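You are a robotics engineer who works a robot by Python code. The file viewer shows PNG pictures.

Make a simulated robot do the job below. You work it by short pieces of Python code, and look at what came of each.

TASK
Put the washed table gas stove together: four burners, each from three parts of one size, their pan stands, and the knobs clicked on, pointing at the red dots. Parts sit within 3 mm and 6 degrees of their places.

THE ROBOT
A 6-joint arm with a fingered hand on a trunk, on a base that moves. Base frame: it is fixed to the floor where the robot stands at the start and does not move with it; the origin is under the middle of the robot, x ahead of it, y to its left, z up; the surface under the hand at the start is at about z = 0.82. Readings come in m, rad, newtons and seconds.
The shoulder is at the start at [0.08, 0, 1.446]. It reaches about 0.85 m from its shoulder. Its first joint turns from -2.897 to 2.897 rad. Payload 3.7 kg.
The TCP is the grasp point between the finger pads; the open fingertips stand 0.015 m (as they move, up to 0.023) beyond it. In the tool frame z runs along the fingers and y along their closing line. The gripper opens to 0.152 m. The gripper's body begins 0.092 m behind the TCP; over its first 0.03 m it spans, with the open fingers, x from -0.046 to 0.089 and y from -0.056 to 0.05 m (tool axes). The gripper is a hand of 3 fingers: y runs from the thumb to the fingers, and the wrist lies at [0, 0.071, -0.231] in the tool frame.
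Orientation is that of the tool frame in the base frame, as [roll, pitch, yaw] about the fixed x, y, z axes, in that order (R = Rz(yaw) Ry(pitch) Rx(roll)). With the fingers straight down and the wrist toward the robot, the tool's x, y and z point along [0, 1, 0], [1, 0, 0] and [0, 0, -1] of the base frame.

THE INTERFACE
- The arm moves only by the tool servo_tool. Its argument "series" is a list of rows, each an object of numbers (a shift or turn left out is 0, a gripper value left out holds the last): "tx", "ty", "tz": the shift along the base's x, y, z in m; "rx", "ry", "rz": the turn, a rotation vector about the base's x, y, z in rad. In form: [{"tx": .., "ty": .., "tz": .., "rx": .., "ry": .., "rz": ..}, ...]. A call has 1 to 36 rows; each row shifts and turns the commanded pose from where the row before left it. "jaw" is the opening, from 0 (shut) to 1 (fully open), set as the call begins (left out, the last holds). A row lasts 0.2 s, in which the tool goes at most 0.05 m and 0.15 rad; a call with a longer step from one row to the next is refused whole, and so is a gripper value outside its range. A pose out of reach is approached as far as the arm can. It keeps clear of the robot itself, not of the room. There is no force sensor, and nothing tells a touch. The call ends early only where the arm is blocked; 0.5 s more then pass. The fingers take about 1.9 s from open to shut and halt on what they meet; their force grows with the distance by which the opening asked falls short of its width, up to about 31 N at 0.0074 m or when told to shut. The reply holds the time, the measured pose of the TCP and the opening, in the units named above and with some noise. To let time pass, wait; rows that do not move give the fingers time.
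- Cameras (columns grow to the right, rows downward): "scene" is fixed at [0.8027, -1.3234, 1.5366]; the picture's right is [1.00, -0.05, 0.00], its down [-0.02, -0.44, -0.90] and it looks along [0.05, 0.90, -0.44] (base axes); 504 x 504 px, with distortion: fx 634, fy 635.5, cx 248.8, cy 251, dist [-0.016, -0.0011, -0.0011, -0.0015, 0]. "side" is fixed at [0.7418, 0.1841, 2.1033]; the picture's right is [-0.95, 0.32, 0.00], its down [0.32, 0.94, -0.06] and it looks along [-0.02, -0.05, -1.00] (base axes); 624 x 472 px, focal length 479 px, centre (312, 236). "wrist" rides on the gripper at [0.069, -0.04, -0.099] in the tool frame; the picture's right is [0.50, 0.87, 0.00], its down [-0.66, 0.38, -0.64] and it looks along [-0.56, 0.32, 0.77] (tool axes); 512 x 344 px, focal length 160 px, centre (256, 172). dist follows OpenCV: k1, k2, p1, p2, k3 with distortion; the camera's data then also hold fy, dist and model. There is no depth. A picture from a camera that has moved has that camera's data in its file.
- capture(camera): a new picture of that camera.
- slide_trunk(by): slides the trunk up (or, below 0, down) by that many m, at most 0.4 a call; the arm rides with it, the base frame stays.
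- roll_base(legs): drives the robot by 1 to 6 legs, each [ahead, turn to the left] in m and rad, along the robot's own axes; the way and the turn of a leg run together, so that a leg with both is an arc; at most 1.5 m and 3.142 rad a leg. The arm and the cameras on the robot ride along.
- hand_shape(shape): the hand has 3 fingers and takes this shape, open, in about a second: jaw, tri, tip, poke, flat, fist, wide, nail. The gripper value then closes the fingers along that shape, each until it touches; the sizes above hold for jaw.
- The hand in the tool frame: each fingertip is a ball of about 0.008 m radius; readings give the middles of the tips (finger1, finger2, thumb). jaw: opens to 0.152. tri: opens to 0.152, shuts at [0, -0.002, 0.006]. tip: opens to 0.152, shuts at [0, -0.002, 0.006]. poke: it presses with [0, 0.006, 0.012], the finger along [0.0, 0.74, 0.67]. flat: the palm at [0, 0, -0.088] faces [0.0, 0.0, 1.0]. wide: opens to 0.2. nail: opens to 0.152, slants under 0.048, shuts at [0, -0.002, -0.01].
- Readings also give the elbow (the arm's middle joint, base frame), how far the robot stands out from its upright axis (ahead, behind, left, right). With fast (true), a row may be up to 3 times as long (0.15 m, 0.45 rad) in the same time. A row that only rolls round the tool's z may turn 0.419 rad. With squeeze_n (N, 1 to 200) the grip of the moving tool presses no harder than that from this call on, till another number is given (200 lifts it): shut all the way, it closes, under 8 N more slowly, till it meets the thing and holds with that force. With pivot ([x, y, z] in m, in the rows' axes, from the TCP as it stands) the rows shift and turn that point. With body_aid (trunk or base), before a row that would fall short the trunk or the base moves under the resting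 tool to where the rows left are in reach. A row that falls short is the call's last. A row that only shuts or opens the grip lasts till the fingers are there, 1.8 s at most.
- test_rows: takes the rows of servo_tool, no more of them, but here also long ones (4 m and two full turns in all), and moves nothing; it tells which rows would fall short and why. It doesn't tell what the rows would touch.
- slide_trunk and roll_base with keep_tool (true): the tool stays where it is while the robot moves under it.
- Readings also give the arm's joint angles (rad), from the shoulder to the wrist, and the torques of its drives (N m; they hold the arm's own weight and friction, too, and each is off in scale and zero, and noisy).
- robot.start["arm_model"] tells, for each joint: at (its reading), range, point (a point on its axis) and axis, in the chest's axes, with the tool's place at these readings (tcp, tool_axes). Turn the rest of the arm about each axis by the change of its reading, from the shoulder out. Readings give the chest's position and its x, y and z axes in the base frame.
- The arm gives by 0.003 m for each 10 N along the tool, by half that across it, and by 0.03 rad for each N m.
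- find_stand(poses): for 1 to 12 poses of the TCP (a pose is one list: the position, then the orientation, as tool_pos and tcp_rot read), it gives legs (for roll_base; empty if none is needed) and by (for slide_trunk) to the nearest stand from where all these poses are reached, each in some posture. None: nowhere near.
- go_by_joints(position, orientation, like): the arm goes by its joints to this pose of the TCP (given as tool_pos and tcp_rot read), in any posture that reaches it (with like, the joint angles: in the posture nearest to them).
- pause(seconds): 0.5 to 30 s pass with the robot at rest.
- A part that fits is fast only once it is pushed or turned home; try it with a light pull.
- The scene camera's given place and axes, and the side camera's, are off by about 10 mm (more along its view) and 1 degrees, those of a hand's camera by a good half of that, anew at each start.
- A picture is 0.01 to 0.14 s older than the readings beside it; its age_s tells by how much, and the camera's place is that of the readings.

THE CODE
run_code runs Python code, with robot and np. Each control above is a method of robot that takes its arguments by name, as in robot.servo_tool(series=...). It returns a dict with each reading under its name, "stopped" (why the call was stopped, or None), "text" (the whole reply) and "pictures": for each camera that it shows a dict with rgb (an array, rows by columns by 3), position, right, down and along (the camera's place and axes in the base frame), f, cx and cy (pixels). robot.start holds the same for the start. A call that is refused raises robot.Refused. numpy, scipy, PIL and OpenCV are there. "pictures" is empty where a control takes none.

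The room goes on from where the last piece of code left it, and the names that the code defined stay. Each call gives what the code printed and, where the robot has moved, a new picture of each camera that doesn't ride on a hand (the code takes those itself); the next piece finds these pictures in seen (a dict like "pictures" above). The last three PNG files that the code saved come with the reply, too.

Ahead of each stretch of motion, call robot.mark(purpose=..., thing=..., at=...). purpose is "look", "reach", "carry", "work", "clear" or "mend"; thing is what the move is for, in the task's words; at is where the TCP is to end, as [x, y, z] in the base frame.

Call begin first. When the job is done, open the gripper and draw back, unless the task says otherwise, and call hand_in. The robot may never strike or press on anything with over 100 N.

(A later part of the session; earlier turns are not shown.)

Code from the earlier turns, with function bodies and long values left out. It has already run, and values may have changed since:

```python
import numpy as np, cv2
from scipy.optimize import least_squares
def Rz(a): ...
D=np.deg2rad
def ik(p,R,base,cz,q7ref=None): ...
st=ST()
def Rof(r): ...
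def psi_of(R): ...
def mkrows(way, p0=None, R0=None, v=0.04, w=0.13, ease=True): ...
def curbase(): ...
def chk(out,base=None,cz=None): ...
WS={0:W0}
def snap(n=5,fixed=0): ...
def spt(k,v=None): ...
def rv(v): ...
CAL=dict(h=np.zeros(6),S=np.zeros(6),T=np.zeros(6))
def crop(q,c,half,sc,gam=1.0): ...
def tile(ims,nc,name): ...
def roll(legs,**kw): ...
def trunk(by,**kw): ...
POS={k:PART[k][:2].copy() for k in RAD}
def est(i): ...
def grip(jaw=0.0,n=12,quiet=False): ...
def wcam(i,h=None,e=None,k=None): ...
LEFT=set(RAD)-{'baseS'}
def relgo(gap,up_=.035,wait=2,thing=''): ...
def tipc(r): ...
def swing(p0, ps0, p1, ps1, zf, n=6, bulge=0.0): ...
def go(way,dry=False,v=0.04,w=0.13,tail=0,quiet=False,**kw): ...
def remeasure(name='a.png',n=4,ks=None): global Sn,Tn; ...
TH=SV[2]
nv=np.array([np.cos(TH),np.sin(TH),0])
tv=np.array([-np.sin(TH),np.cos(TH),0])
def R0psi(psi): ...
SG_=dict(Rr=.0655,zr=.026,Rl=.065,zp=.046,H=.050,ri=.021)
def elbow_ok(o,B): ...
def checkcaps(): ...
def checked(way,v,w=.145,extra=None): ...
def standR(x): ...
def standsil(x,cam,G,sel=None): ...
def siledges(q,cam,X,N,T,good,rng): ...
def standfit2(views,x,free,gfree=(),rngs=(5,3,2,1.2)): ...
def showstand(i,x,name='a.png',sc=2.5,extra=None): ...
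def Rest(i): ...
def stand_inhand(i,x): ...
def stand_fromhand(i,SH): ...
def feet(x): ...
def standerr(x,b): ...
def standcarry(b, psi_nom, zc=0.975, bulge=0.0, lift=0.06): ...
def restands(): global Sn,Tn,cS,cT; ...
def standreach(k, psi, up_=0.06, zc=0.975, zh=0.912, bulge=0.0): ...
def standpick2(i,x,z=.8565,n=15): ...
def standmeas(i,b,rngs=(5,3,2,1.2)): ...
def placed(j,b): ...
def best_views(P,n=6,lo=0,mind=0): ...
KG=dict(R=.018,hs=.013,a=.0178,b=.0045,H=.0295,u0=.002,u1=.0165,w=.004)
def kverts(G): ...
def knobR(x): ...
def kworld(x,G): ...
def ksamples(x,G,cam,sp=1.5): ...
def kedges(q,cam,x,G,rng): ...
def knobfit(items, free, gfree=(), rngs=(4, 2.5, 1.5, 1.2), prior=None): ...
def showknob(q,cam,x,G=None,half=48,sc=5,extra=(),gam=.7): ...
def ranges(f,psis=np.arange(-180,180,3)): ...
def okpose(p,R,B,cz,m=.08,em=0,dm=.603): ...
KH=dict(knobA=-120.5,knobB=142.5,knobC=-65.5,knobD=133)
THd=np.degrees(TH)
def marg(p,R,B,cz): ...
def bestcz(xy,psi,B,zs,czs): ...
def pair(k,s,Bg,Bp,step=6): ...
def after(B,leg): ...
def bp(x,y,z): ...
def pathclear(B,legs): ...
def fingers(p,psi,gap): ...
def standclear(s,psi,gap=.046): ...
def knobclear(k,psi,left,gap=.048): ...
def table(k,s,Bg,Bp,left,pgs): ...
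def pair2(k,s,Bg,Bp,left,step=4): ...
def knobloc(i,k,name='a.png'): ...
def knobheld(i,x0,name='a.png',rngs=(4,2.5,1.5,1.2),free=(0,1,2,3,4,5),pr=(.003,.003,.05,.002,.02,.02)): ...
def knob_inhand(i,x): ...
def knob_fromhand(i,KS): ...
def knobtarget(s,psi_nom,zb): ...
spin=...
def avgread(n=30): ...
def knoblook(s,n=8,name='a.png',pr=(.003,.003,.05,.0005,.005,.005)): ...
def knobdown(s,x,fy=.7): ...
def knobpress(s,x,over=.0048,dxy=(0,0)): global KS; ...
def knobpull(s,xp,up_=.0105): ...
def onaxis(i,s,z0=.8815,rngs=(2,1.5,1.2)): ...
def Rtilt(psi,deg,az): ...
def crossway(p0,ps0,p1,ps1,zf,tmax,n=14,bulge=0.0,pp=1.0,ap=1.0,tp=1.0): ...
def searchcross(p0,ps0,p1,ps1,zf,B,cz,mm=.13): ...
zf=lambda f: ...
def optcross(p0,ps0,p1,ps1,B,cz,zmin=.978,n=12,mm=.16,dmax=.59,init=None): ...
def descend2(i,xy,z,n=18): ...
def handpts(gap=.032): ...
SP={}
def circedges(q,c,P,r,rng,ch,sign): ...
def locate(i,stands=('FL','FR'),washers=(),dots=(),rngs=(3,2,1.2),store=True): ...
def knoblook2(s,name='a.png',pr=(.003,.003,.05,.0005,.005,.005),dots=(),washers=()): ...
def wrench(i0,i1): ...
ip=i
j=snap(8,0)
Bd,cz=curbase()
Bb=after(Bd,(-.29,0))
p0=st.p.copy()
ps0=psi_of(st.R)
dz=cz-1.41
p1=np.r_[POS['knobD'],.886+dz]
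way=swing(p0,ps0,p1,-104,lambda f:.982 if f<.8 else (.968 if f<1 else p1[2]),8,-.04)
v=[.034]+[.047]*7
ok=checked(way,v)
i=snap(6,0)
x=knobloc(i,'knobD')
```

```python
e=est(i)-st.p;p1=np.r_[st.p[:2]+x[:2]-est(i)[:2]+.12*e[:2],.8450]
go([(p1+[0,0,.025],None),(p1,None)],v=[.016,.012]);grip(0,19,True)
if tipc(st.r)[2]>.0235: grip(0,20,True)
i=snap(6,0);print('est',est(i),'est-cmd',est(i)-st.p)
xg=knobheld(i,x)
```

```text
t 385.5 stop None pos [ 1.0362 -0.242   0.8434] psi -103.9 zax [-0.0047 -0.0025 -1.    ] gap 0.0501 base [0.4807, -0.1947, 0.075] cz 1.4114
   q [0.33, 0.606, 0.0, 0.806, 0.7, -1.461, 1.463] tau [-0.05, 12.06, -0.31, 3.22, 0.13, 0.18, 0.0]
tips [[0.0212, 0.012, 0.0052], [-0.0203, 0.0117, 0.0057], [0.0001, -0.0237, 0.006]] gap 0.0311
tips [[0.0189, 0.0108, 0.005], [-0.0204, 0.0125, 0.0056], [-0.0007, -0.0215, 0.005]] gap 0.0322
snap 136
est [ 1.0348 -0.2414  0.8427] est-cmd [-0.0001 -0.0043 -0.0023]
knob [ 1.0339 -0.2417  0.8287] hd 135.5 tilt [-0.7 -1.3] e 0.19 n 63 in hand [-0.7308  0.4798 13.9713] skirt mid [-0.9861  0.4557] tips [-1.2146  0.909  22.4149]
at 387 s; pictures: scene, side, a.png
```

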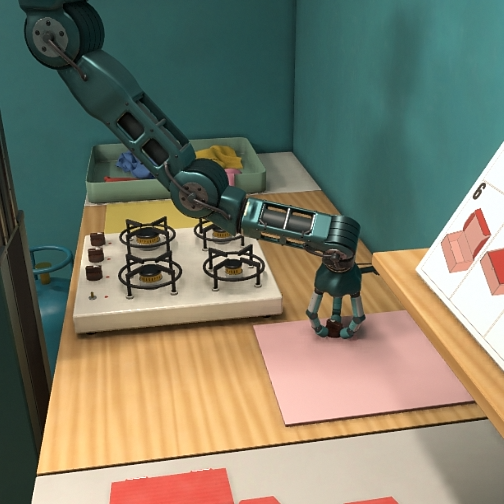

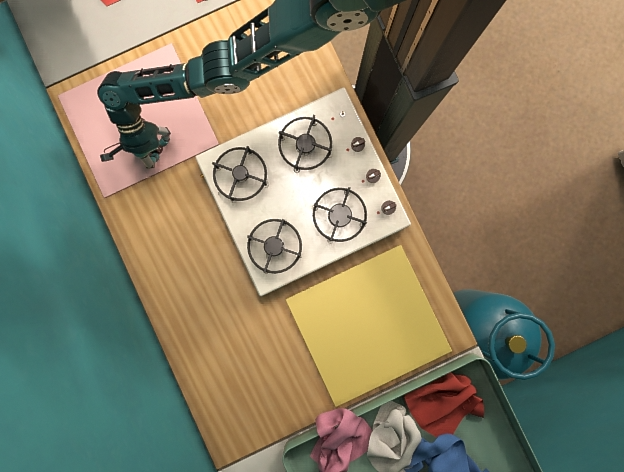

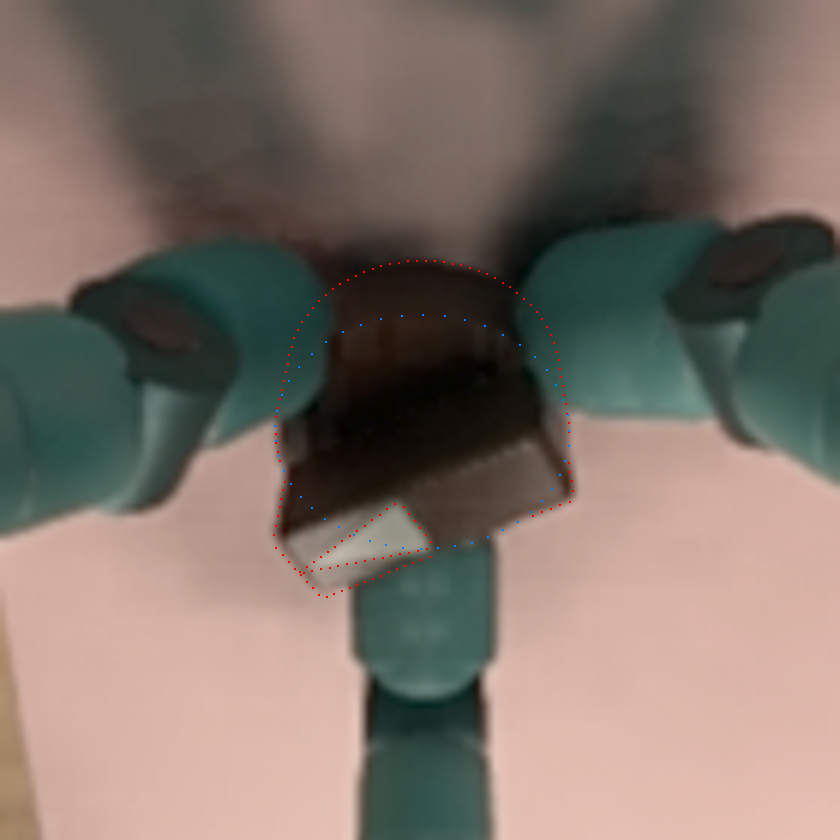

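```python
KS=knob_inhand(i,xg);LEFT.discard('knobD')
tgt,psi=knobtarget(0,128,.934);print(tgt,psi)
robot.mark(purpose='carry',thing='knob',at=[float(tgt[0]),float(tgt[1]),.897])
trunk(float(1.470-curbase()[1]));assert tipc(st.r)[2]>.0205
Bd,cz=curbase();SB=.29;p0=st.p+[-.004,0,.04];ps0=psi_of(st.R)
p1=np.r_[tgt[:2]+SB*np.array([np.cos(Bd[2]),np.sin(Bd[2])]),.985]
w,yx=optcross(p0,ps0,p1,psi,Bd,cz,zmin=1.0,mm=.17,n=14)
way=[(p0,None)]+w;v=[.03]+[.045]*14
rows_,o_=mkrows(way,v=v,w=.145);print(len(rows_),chk(o_))
for p,R in w: o=ik(p,R,Bd,cz);print(np.round([p[:2]@nv[:2],p[:2]@tv[:2],p[2]],3),'tilt %.0f'%np.degrees(np.arccos(-R[2,2])),o['q'].round(2),round(o['d'],3),round(elbow_ok(o,Bd),3),round((handpts()@R.T+p)[:,2].min(),3))
if len(rows_)<=36: print(checked(way,v))
```

```text
[ 0.5375 -0.1549  0.948 ] 127.25802771075095
t 388.6 stop None pos [ 1.0335 -0.2428  0.8996] psi -103.9 zax [-0.0038 -0.0028 -1.    ] gap 0.0321 base [0.4807, -0.1947, 0.075] cz 1.4678
   q [0.33, 0.604, 0.0, 0.805, 0.7, -1.459, 1.459] tau [0.28, 13.18, -0.85, 4.42, 0.38, -0.09, 0.02]
cmd est [ 1.0349 -0.2371  0.9037]
33 n=33 minmargin 0.17 elbowz 1.125 maxdq 0.16 dmax 0.578
[ 1.003 -0.341  0.975] tilt 13 [ 0.25  0.43  0.    1.41  0.61 -1.73  1.47] 0.507 0.231 0.957
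[ 1.006 -0.329  1.   ] tilt 25 [ 0.18  0.35  0.    1.62  0.49 -1.79  1.28] 0.471 0.21 0.983
[ 1.006 -0.317  1.014] tilt 35 [ 0.12  0.28  0.    1.75  0.38 -1.83  1.05] 0.444 0.189 0.993
[ 1.001 -0.306  1.017] tilt 42 [ 0.08  0.21  0.    1.83  0.27 -1.84  0.78] 0.427 0.167 0.992
[ 0.991 -0.297  1.012] tilt 47 [ 0.06  0.14  0.    1.88  0.18 -1.84  0.49] 0.416 0.145 0.984
[ 0.977 -0.291  1.005] tilt 49 [ 0.06  0.08  0.    1.92  0.08 -1.84  0.17] 0.408 0.125 0.973
[ 0.96  -0.288  1.   ] tilt 49 [ 0.07  0.03  0.    1.97 -0.03 -1.84 -0.17] 0.398 0.107 0.968
[ 0.94  -0.286  1.   ] tilt 47 [ 0.08 -0.01  0.    2.03 -0.13 -1.84 -0.51] 0.385 0.094 0.971
[ 0.919 -0.283  1.005] tilt 43 [ 0.09 -0.04  0.    2.09 -0.23 -1.84 -0.85] 0.369 0.084 0.979
[ 0.897 -0.278  1.011] tilt 37 [ 0.07 -0.06  0.    2.16 -0.32 -1.84 -1.16] 0.353 0.078 0.989
[ 0.875 -0.268  1.014] tilt 30 [ 0.01 -0.07  0.    2.21 -0.41 -1.84 -1.45] 0.341 0.074 0.996
[ 0.853 -0.255  1.01 ] tilt 21 [-0.09 -0.08  0.    2.23 -0.51 -1.84 -1.68] 0.336 0.071 0.993
[ 0.83 -0.24  1.  ] tilt 11 [-0.23 -0.09  0.    2.21 -0.61 -1.83 -1.87] 0.341 0.067 0.982
[ 0.806 -0.226  0.985] tilt 0 [-0.39 -0.1   0.    2.15 -0.71 -1.82 -2.03] 0.355 0.064 0.967
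n=33 minmargin 0.17 elbowz 1.125 maxdq 0.16 dmax 0.578 every row is in reach
True
at 389 s; pictures: scene, side
```

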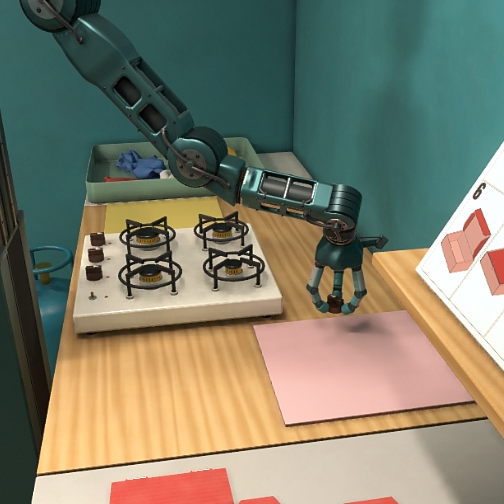

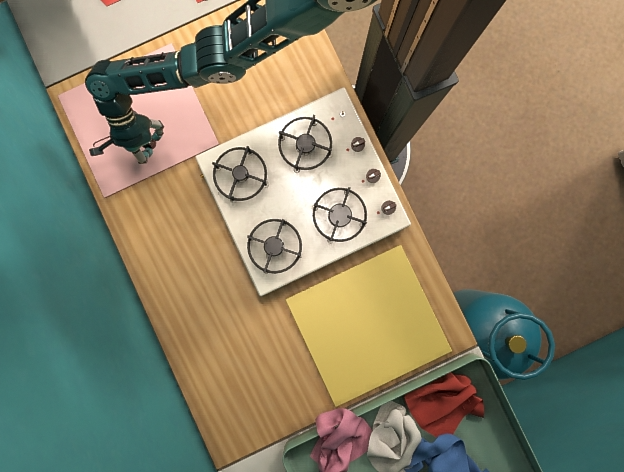

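```python
go(way,v=v,w=.145);assert tipc(st.r)[2]>.0205
roll([[-SB,0.0]])
e=np.array(st.r['tool_pos'])-st.p;print('err',e,'psi err',psi_of(Rof(st.r))-psi_of(st.R))
p1=tgt-.7*e
way=[(np.r_[p1[:2],.968],R0psi(psi)),(p1,None)]
assert checked(way,[.02,.014],extra=[dict(tz=-.03),dict(tz=-.03)])
go(way,v=[.02,.014])
i,x=knoblook2(0,pr=(.003,.003,.05,.001,.01,.01),washers=(0,));crop(WS[i],(256,172),(256,172),2,.8)[0].save('b.png')
```

```text
t 396.1 stop None pos [ 0.8267 -0.1374  0.9813] psi 127.4 zax [ 0.0004  0.0011 -1.    ] gap 0.032 base [0.4807, -0.1947, 0.075] cz 1.4677
   q [-0.37, -0.103, 0.0, 2.14, -0.7, -1.801, -2.026] tau [0.07, 4.13, -0.49, 4.49, -0.92, 0.37, 0.05]
t 398.7 stop None pos [ 0.5321 -0.1592  0.9817] psi 127.4 zax [ 0.0004  0.0011 -1.    ] gap 0.0321 base [0.1843, -0.2192, 0.078] cz 1.469
   q [-0.37, -0.101, 0.0, 2.142, -0.7, -1.801, -2.028] tau [-0.17, 4.5, -0.37, 4.16, -0.8, 0.3, 0.0]
cmd est [ 0.5301 -0.1566  0.985 ] 127.42991504929019
err [ 0.002  -0.0026 -0.0033] psi err 0.018219478708715542
n=4 minmargin 0.21 elbowz 1.126 maxdq 0.05 dmax 0.386 every row is in reach
t 400.0 stop None pos [ 0.5372 -0.1567  0.947 ] psi 127.3 zax [ 0.0004  0.0011 -1.    ] gap 0.0319 base [0.1843, -0.2192, 0.078] cz 1.469
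   q [-0.374, -0.112, 0.0, 2.016, -0.686, -1.7, -1.937] tau [-0.04, 3.86, -0.47, 4.6, -0.98, 0.31, 0.0]
snap 137
locate ('FL', 'FR') (0,) () [129, 119, 24] [0.236  0.7599 0.3124 0.9315 5.1515 1.83  ] e 0.35
est-cmd [ 1.3632 -2.8332 -2.9688]
knob [ 0.5375 -0.1544  0.9321] hd 5.5 tilt [-0.7  2.6] e 0.20 n 85 in hand [-0.9973  1.1584 15.2211] skirt mid [-1.3697  1.0391] tips [-1.2097  1.0224 22.3607]
to spindle mm [0.3239 0.3055] bottom over washer mm 51.0 yaw err 1.0
at 400 s; pictures: scene, side, a.png, b.png
```

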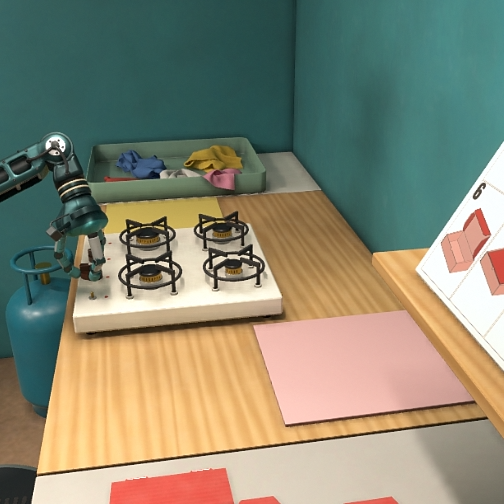

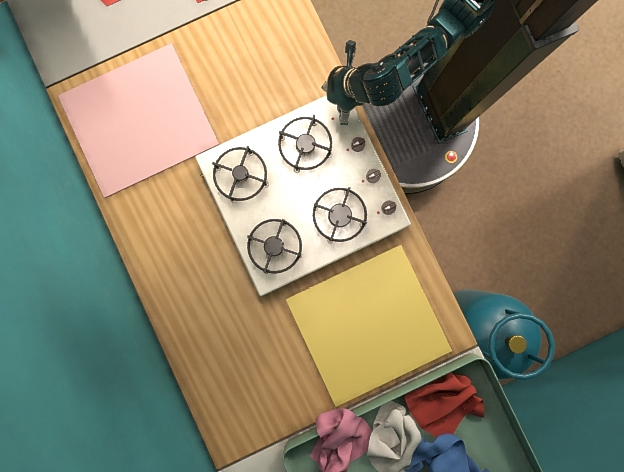

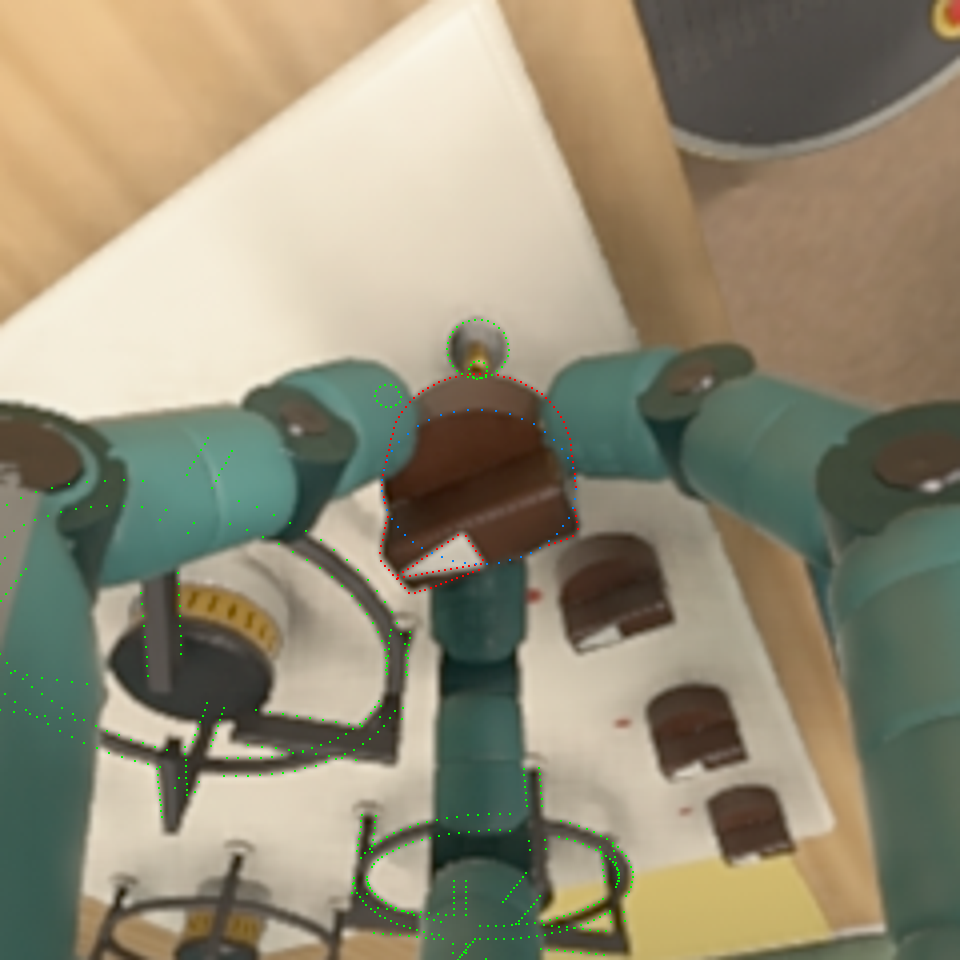

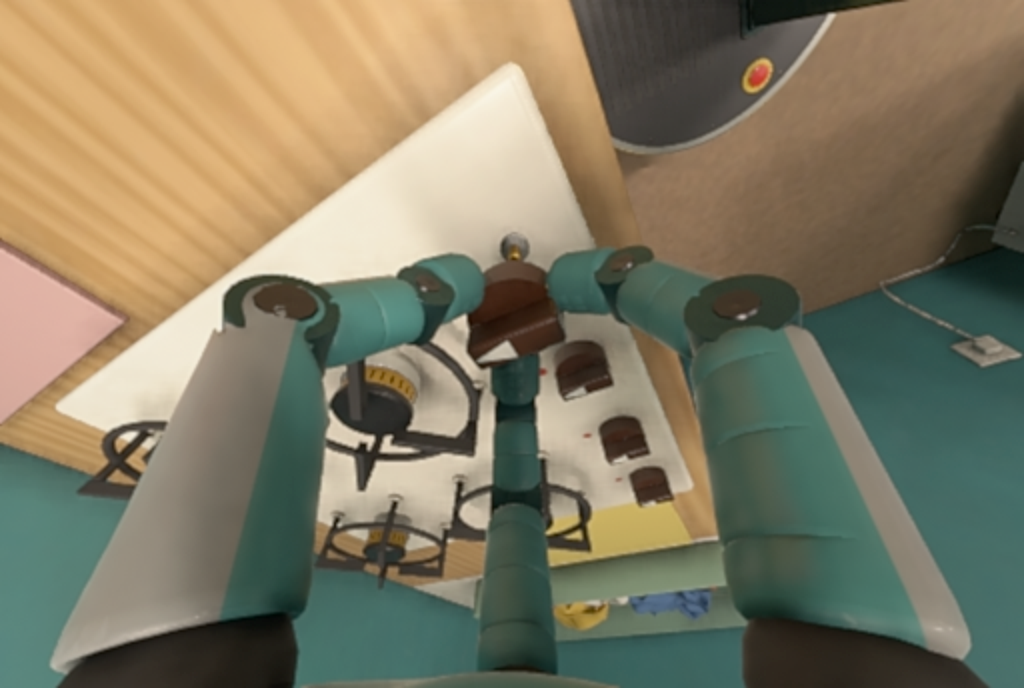

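```python
xl=knobheld(i,np.r_[x[:4],0,0],None,(2,1.5,1.2),pr=(.003,.003,.05,.001,.004,.004));KS=knob_inhand(i,xl)
d=spt('wa0')[:2]-xl[:2];dz=.8970-xl[3];dy=.8*(TH-xl[2]);print(d,dy)
go([(st.p+[d[0],d[1],dz*.45],Rz(dy)@st.R),(st.p+[d[0],d[1],dz],None)],v=[.014,.008])
i,x=knoblook2(0,dots=(1,2));i_free=i
```

```text
knob [ 0.5374 -0.1543  0.9322] hd 5.4 tilt [-0.2  2.4] e 0.20 n 83 in hand [-1.0522  1.235  15.0988] skirt mid [-1.352   1.0657] tips [-1.2097  1.0224 22.3607]
[0.0003 0.0002] 0.015285467380887909
t 401.5 stop None pos [ 0.5389 -0.1552  0.9122] psi 128.0 zax [ 0.0014  0.0031 -1.    ] gap 0.0312 base [0.1843, -0.2192, 0.078] cz 1.469
   q [-0.372, -0.122, 0.0, 1.892, -0.677, -1.587, -1.859] tau [0.69, 4.8, -0.05, 5.25, -0.84, 0.16, 0.0]
snap 138
locate ('FL', 'FR') () (1, 2) [134, 109, 19, 30] [ 0.238  -0.76   -0.7021  2.1581  6.5635  1.974 ] e 0.31
est-cmd [ 2.739  -3.0646 -3.5667]
knob [ 0.5391 -0.1545  0.8964] hd 5.7 tilt [-0.2  2.2] e 0.21 n 87 in hand [-0.8293  1.0649 15.073 ] skirt mid [-1.1168  0.9385] tips [-1.2097  1.0224 22.3607]
to spindle mm [-1.2803  0.453 ] bottom over washer mm 15.3 yaw err 0.8
at 402 s; pictures: scene, side, a.png
```

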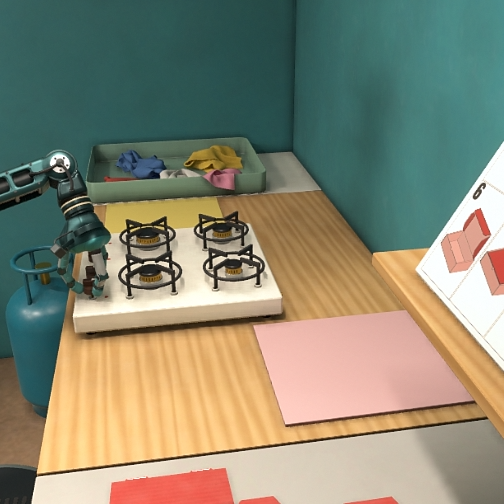

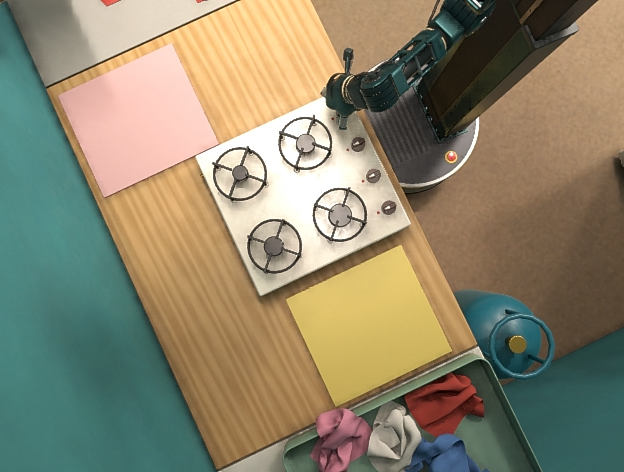

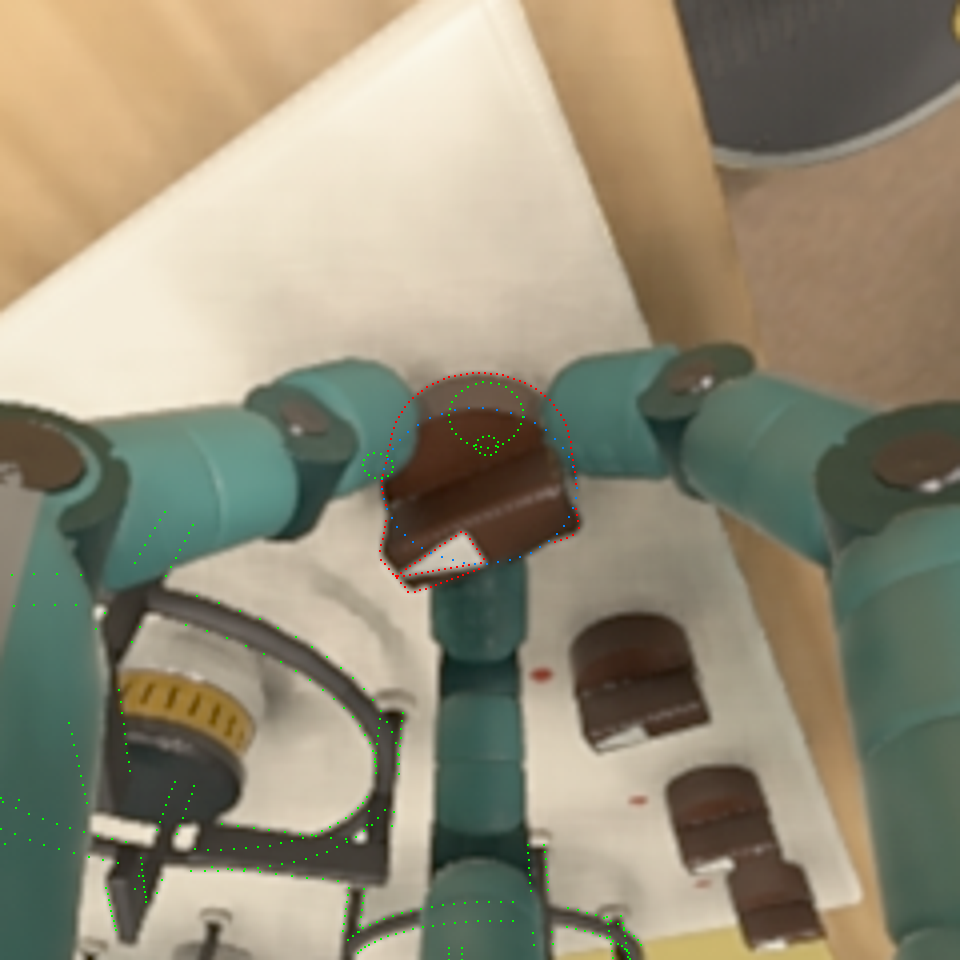

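```python
KP={1:np.r_[spt('wa1')[:2],D(6.1),.8813,0,0],2:np.r_[spt('wa2')[:2],D(6.7),.8813,0,0],3:np.r_[spt('wa3')[:2],D(5.8),.8813,0,0]}
def locate2(i,stands=(),washers=(),dots=(),knobs=(),rngs=(2.5,1.5,1.2),store=False,rp=.0015):
    q=WS[i];y=np.zeros(6);cam=lambda y:wcam(i,CAL['h'],y,CAL['k'])
    for rng in rngs:
        c=cam(y);E=[]
        for b in stands:
            X,N,T,g=standsil(SP[b],c,SG_);e,n,ok=siledges(q,c,X,N,T,g,rng);E.append((X[ok],e[ok],n[ok]))
        for s in washers: E.append(circedges(q,c,spt('wa%d'%s),.008,rng,(.5,.5,0),1))
        for s in dots: E.append(circedges(q,c,spt('dot%d'%s),.0036,min(rng,1.5),(-.3,1,.3),1))
        for s in knobs:
            a,b,t,n,e,k=kedges(q,c,KP[s],KG,rng);V=kworld(KP[s],KG);E.append((V[a]*(1-t)+V[b]*t,e,n))
        def f(y):
            c=cam(y);return np.r_[np.concatenate([((c.proj(X)-e)*n).sum(1) for X,e,n in E if len(X)]),y/np.r_[[.0015]*3,[rp]*3]*.35]
        o=least_squares(f,y,loss='cauchy',f_scale=max(.35,rng/4),x_scale=.001);y=o.x
    P=WS[i]['tool_pos']+y[:3]+rv(y[3:])@WS[i]['R']@KS[0]
    print(i,stands,washers,dots,knobs,[len(e[0]) for e in E],np.round(y*1000,1),'e %.2f'%np.median(np.abs(o.fun)),'knob to spindle',np.round((spt('wa0')-P)*1000,1))
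    if store: CAL[i]=y
    return y
KS=knob_inhand(i,x)
locate2(137,(),(0,),());locate2(137,(),(0,),(1,2,3),(1,2,3));locate2(137,(),(),(1,2,3),(1,2,3));locate2(137,('FL','FR'));locate2(137,('FL','FR'),(0,),(1,2,3),(1,2,3))
locate2(138,(),(),(1,2),(1,2));locate2(138,('FL','FR'));locate2(138,('FL','FR'),(),(1,2),(1,2));None
```

```text
137 () (0,) () () [24] [-0.1  1.   0.8  0.   0.   0. ] e 0.14 knob to spindle [  0.7   0.3 -51.6]
137 () (0,) (1, 2, 3) (1, 2, 3) [23, 6, 30, 30, 58, 51, 42] [-0.2  0.8  0.5 -2.  -0.3  2.3] e 0.23 knob to spindle [  0.7   0.5 -51.3]
137 () () (1, 2, 3) (1, 2, 3) [8, 30, 30, 58, 50, 41] [-0.4 -0.6  2.1 -5.  -0.4  1.2] e 0.21 knob to spindle [  1.    2.  -52.9]
137 ('FL', 'FR') () () () [128, 120] [-0.1  0.1 -0.1  2.1  0.9  2.6] e 0.37 knob to spindle [  0.6   1.1 -50.8]
137 ('FL', 'FR') (0,) (1, 2, 3) (1, 2, 3) [126, 121, 23, 7, 30, 30, 59, 51, 41] [-0.1  0.5  0.4 -0.5  1.9  1.9] e 0.29 knob to spindle [  0.7   0.8 -51.2]
138 () () (1, 2) (1, 2) [18, 30, 75, 52] [ -0.5  -1.5   0.3  -2.3 -14.7   0.5] e 0.21 knob to spindle [ -0.9   1.3 -16.3]
138 ('FL', 'FR') () () () [134, 108] [ 0.  -1.1 -0.9  0.7  1.3  2.5] e 0.32 knob to spindle [ -1.2   0.8 -15.2]
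138 ('FL', 'FR') () (1, 2) (1, 2) [134, 107, 18, 30, 74, 52] [-0.  -0.9 -0.7  0.6  2.7  1.3] e 0.30 knob to spindle [ -1.1   0.6 -15.3]
at 402 s; pictures: none, as the robot has not moved
```

```python
go([(st.p+[-.0013,.0003,-.0012],Rz(D(.4))@st.R),(st.p+[-.0014,.0003,-.0085],None)],v=[.0012,.003])
i=snap(8,0);locate2(i,('FL','FR'),(),(1,2),(1,2),store=True);print('est-cmd',(est(i)-st.p)*1000)
x=knobheld(i,knob_fromhand(i,KS),None,(2.5,1.5,1.2),pr=(.003,.003,.05,.001,.02,.02));F=wrench(i_free,i)
showknob(WS[i],wcam(i),x,None,90,5,extra=spin(0)).save('a.png')
```

```text
t 403.0 stop None pos [ 0.538  -0.1556  0.9037] psi 128.5 zax [-0.0008  0.0027 -1.    ] gap 0.0315 base [0.1843, -0.2192, 0.078] cz 1.469
   q [-0.374, -0.129, 0.0, 1.866, -0.675, -1.555, -1.843] tau [0.46, 4.68, -0.59, 4.07, -0.81, 0.2, -0.02]
snap 139
139 ('FL', 'FR') () (1, 2) (1, 2) [109, 102, 17, 30, 74, 53] [-0.9 -0.7 -1.   0.9  0.9  0.8] e 0.30 knob to spindle [ 0.7  0.8 -6.6]
est-cmd [ 2.1125 -3.6779 -3.8226]
knob [ 0.5373 -0.1548  0.8875] hd 5.9 tilt [-0.3  1.4] e 0.20 n 86 in hand [-1.0264  1.0155 15.2037] skirt mid [-1.2366  0.9508] tips [-0.4225  0.5613 21.8676]
force on hand [-0.7  0.6  3.4] resid [-0.43  0.62 -0.3  -0.02  0.02 -0.04]
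at 403 s; pictures: scene, side, a.png
```

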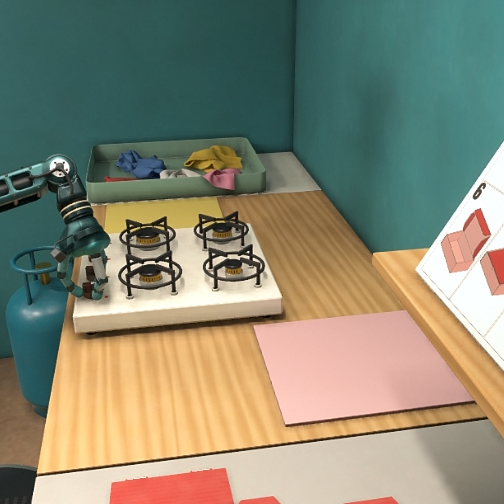

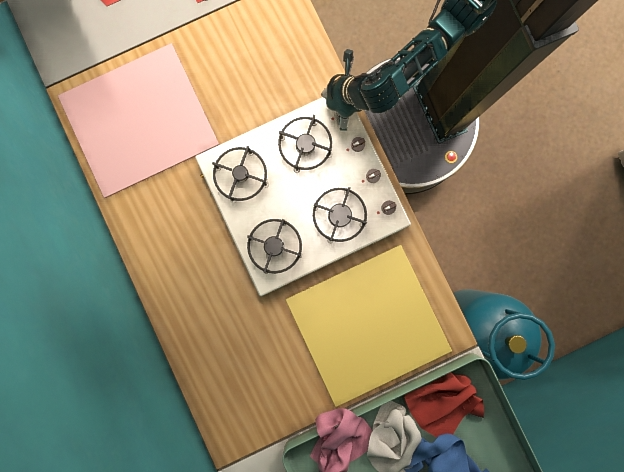

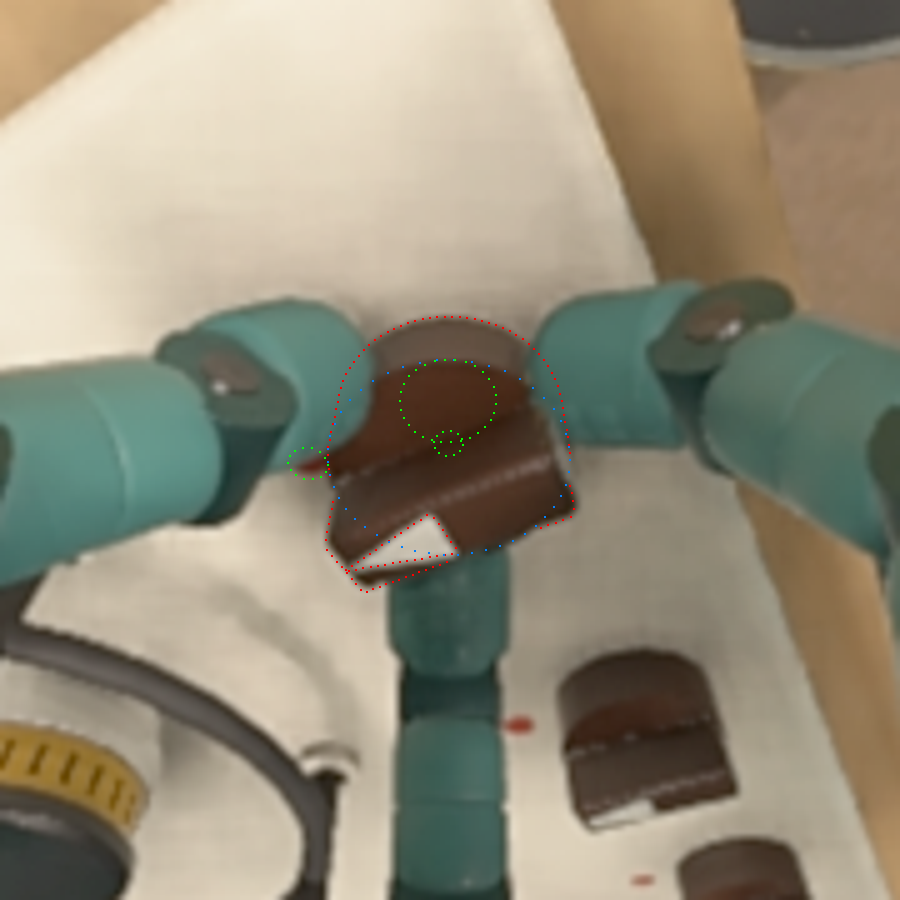

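```python
KS=knob_inhand(i,x);dz=-(x[3]-spt('wa0')[2])-.0047
robot.mark(purpose='work',thing='knob',at=[float(st.p[0]),float(st.p[1]),float(st.p[2]+dz+.0047)])
go([(st.p+[.0001,.0004,-.002],None),(st.p+[.0001,.0004,dz],None)],v=.003)
i=snap(8,0);locate2(i,('FL','FR'),(),(1,2),(1,2),store=True);print('est',est(i),'est-cmd',(est(i)-st.p)*1000)
x=knobheld(i,knob_fromhand(i,KS),None,(2.5,1.5,1.2),pr=(.003,.003,.05,.001,.02,.02));xp=onaxis(i,0);F=wrench(i_free,i);ip=i
showknob(WS[i],wcam(i),xp,None,90,5,extra=spin(0)).save('a.png')
```

```text
t 404.5 stop None pos [ 0.5375 -0.1556  0.8959] psi 128.7 zax [ 0.0049  0.0019 -1.    ] gap 0.033 base [0.1843, -0.2192, 0.076] cz 1.4672
   q [-0.375, -0.129, 0.0, 1.834, -0.679, -1.532, -1.822] tau [-0.25, 2.49, -0.62, 1.57, 0.21, 0.65, 0.21]
snap 140
140 ('FL', 'FR') () (1, 2) (1, 2) [110, 103, 16, 30, 82, 58] [ 0.1 -0.5 -0.6  1.9  2.1 -1.3] e 0.29 knob to spindle [-0.1  0.5  1. ]
est [ 0.5376 -0.1561  0.8953] est-cmd [ 2.538  -3.8808 -0.1039]
knob [ 0.5377 -0.1545  0.8807] hd 6.7 tilt [-0.8  2. ] e 0.17 n 82 in hand [-0.9957  1.1923 14.6628] skirt mid [-1.3619  1.0989] tips [-0.4225  0.5613 21.8676]
on axis: z 0.8804 hd 4.5 e 0.29 n 74
force on hand [-2.6 -1.4 15.1] resid [-0.72  0.06 -0.16 -0.03  0.09 -0.06]
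at 405 s; pictures: scene, side, a.png
```

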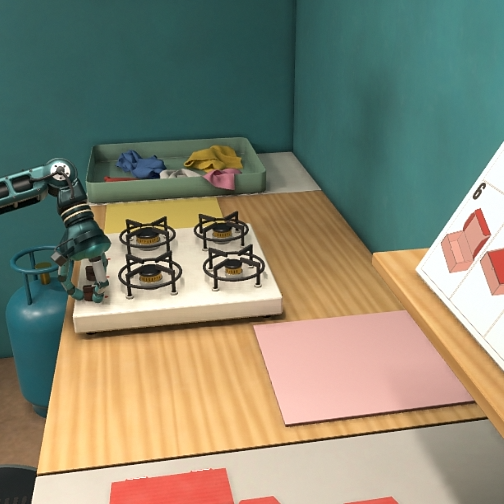

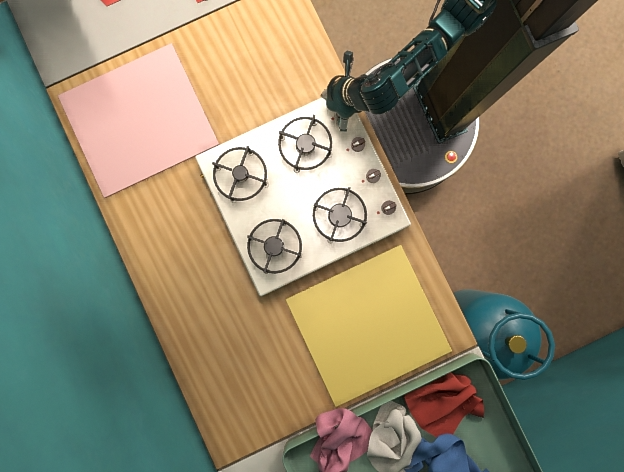

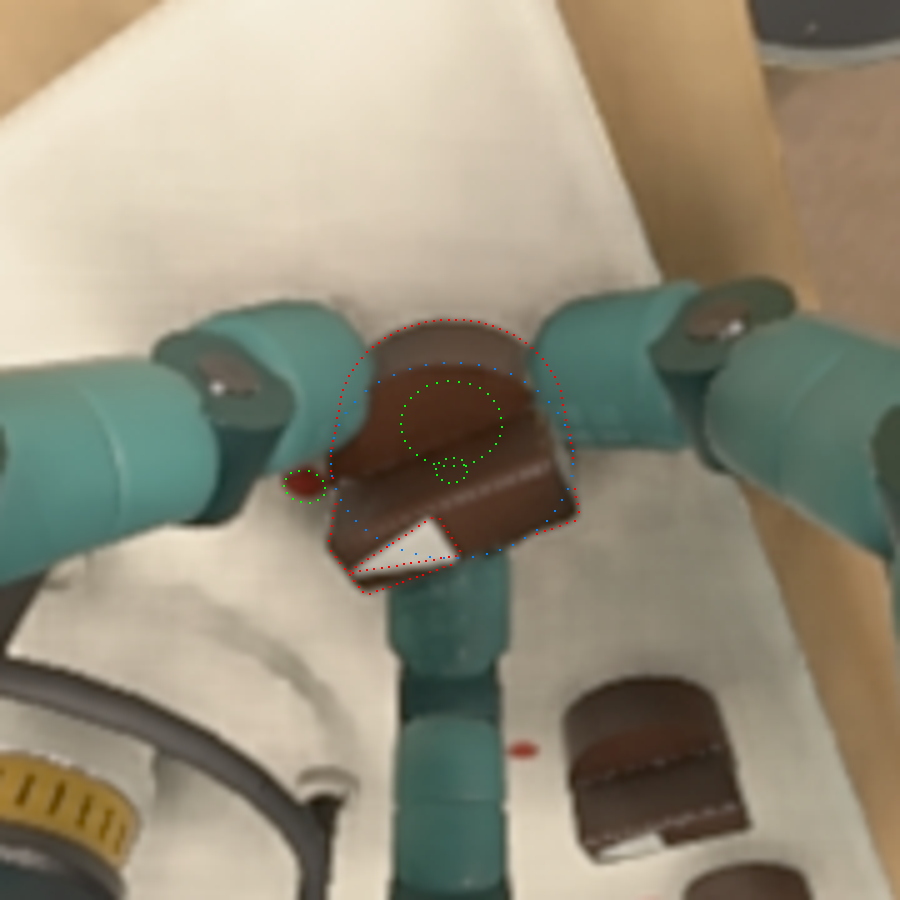

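```python
robot.mark(purpose='work',thing='knob',at=[float(st.p[0]),float(st.p[1]),float(st.p[2]+.009)])
go([(st.p+[0,0,.009],None)],v=.003,jaw=0.0,squeeze_n=3)
i=snap(8,0);locate2(i,('FL','FR'),(),(1,2),(1,2),store=True);print('est',est(i),'est-cmd',(est(i)-st.p)*1000,'hand rose',(est(i)-est(ip))[2]*1000)
x=onaxis(i,0);F=wrench(i_free,i);x2=knobheld(i,x,None,(2,1.2),pr=(.003,.003,.05,.003,.02,.02))
showknob(WS[i],wcam(i),x,None,90,5,extra=spin(0)).save('a.png')
```

```text
t 406.0 stop None pos [ 0.5378 -0.1541  0.8989] psi 128.5 zax [ 0.0006  0.0025 -1.    ] gap 0.0326 base [0.1843, -0.2192, 0.078] cz 1.4677
   q [-0.379, -0.127, 0.0, 1.85, -0.677, -1.55, -1.831] tau [-0.31, 6.18, 0.14, 6.1, -0.62, 0.26, 0.06]
!! err [ 0.0027 -0.0019 -0.0055] None
snap 141
141 ('FL', 'FR') () (1, 2) (1, 2) [106, 102, 16, 30, 81, 55] [-0.4 -1.  -0.1  1.2  3.9  1.3] e 0.30 knob to spindle [ 0.2 -0.5 -2.5]
est [ 0.5374 -0.1551  0.8988] est-cmd [ 2.3144 -2.8814 -5.5871] hand rose 3.5168339586498787
on axis: z 0.8805 hd 4.4 e 0.30 n 82
force on hand [ 0.7 -2.  -3.4] resid [-0.42  0.27 -0.18 -0.03 -0.   -0.01]
knob [ 0.5377 -0.1545  0.8809] hd 5.9 tilt [-0.5  1.4] e 0.19 n 90 in hand [-0.5645  0.2167 17.9518] skirt mid [-0.786   0.1882] tips [ 0.5091 -0.1123 23.9912]
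at 406 s; pictures: scene, side, a.png
```

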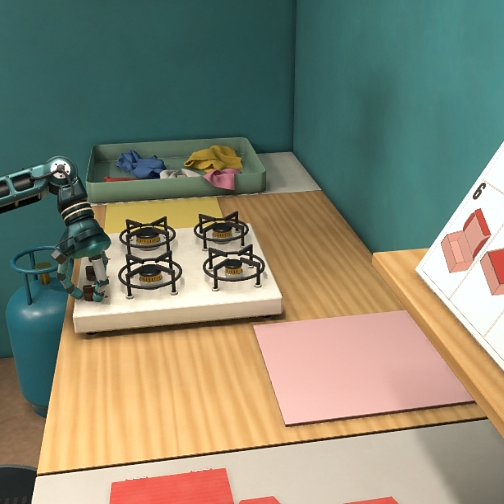

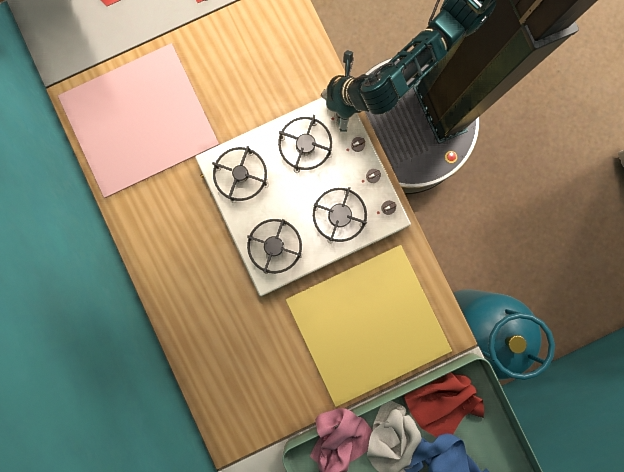

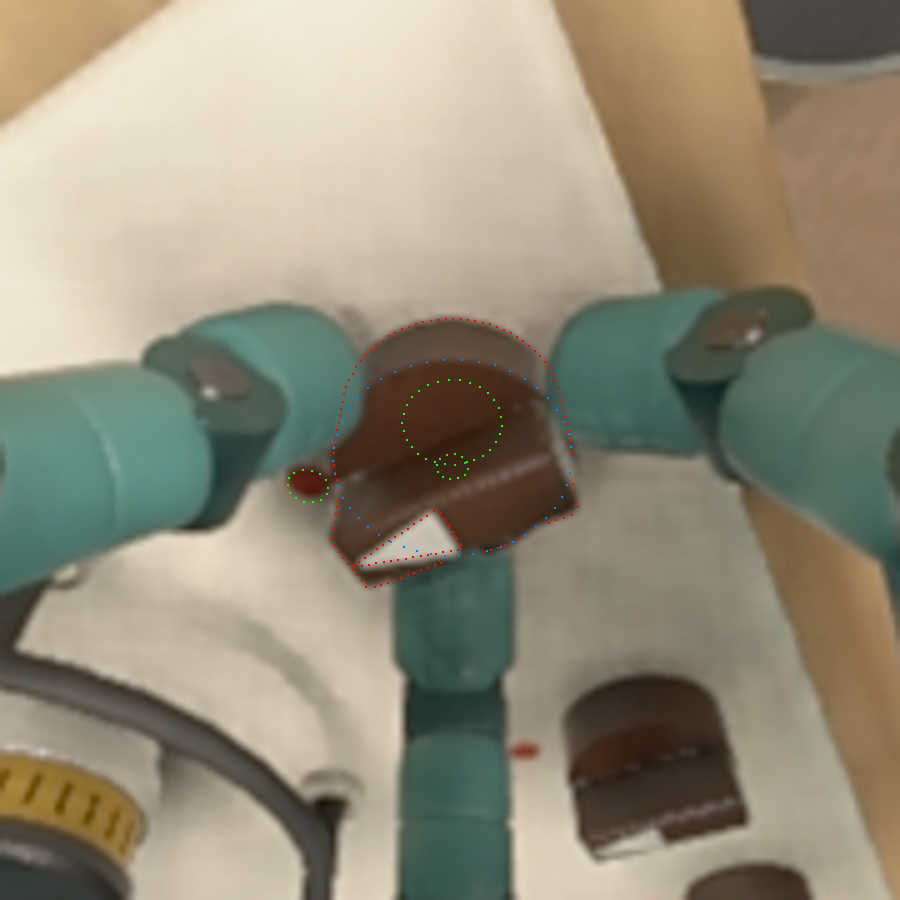

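```python
relgo(.046,.065,wait=1,thing='knob')
j=snap(10,0);KP[0]=np.r_[spt('wa0')[:2],D(5.9),.8813,0,0]
locate2(j,('FL','FR'),(),(0,1,2,3),(0,1,2,3),store=True)
ims=[]
for s in range(4):
    (x_,),G,e,n=knobfit([(KP[s],[(WS[j],wcam(j))])],(0,1,2),(),(2,1.5,1.2));print(s,'off mm',np.round((x_[:2]-spt('wa%d'%s)[:2])*1000,1),'heading off %.1f'%np.degrees(x_[2]-TH),round(e,2),n)
    ims.append(showknob(WS[j],wcam(j),x_,None,36,6,extra=spin(s)[2:]))
tile(ims,4,'a.png');crop(WS[j],(256,172),(256,172),2.5,.8)[0].save('b.png')
```

```text
t 408.5 stop None pos [ 0.5378 -0.1549  0.9641] psi 128.5 zax [ 0.0028  0.003  -1.    ] gap 0.0457 base [0.1843, -0.2192, 0.078] cz 1.4677
   q [-0.377, -0.103, 0.0, 2.073, -0.689, -1.742, -1.99] tau [-0.22, 4.51, -0.19, 4.47, -0.81, 0.15, -0.04]
snap 142
142 ('FL', 'FR') () (0, 1, 2, 3) (0, 1, 2, 3) [140, 147, 12, 16, 29, 30, 92, 59, 48, 39] [-0.7  0.5  0.1 -1.3  0.4  0.3] e 0.30 knob to spindle [  0.5  -1.1 -67.9]
0 off mm [0.1 0.1] heading off -2.2 0.19 92
1 off mm [0.  0.1] heading off 0.1 0.23 59
2 off mm [0.1 0.4] heading off 1.8 0.37 45
3 off mm [0.1 0.9] heading off 0.8 0.23 40
at 409 s; pictures: scene, side, a.png, b.png
```

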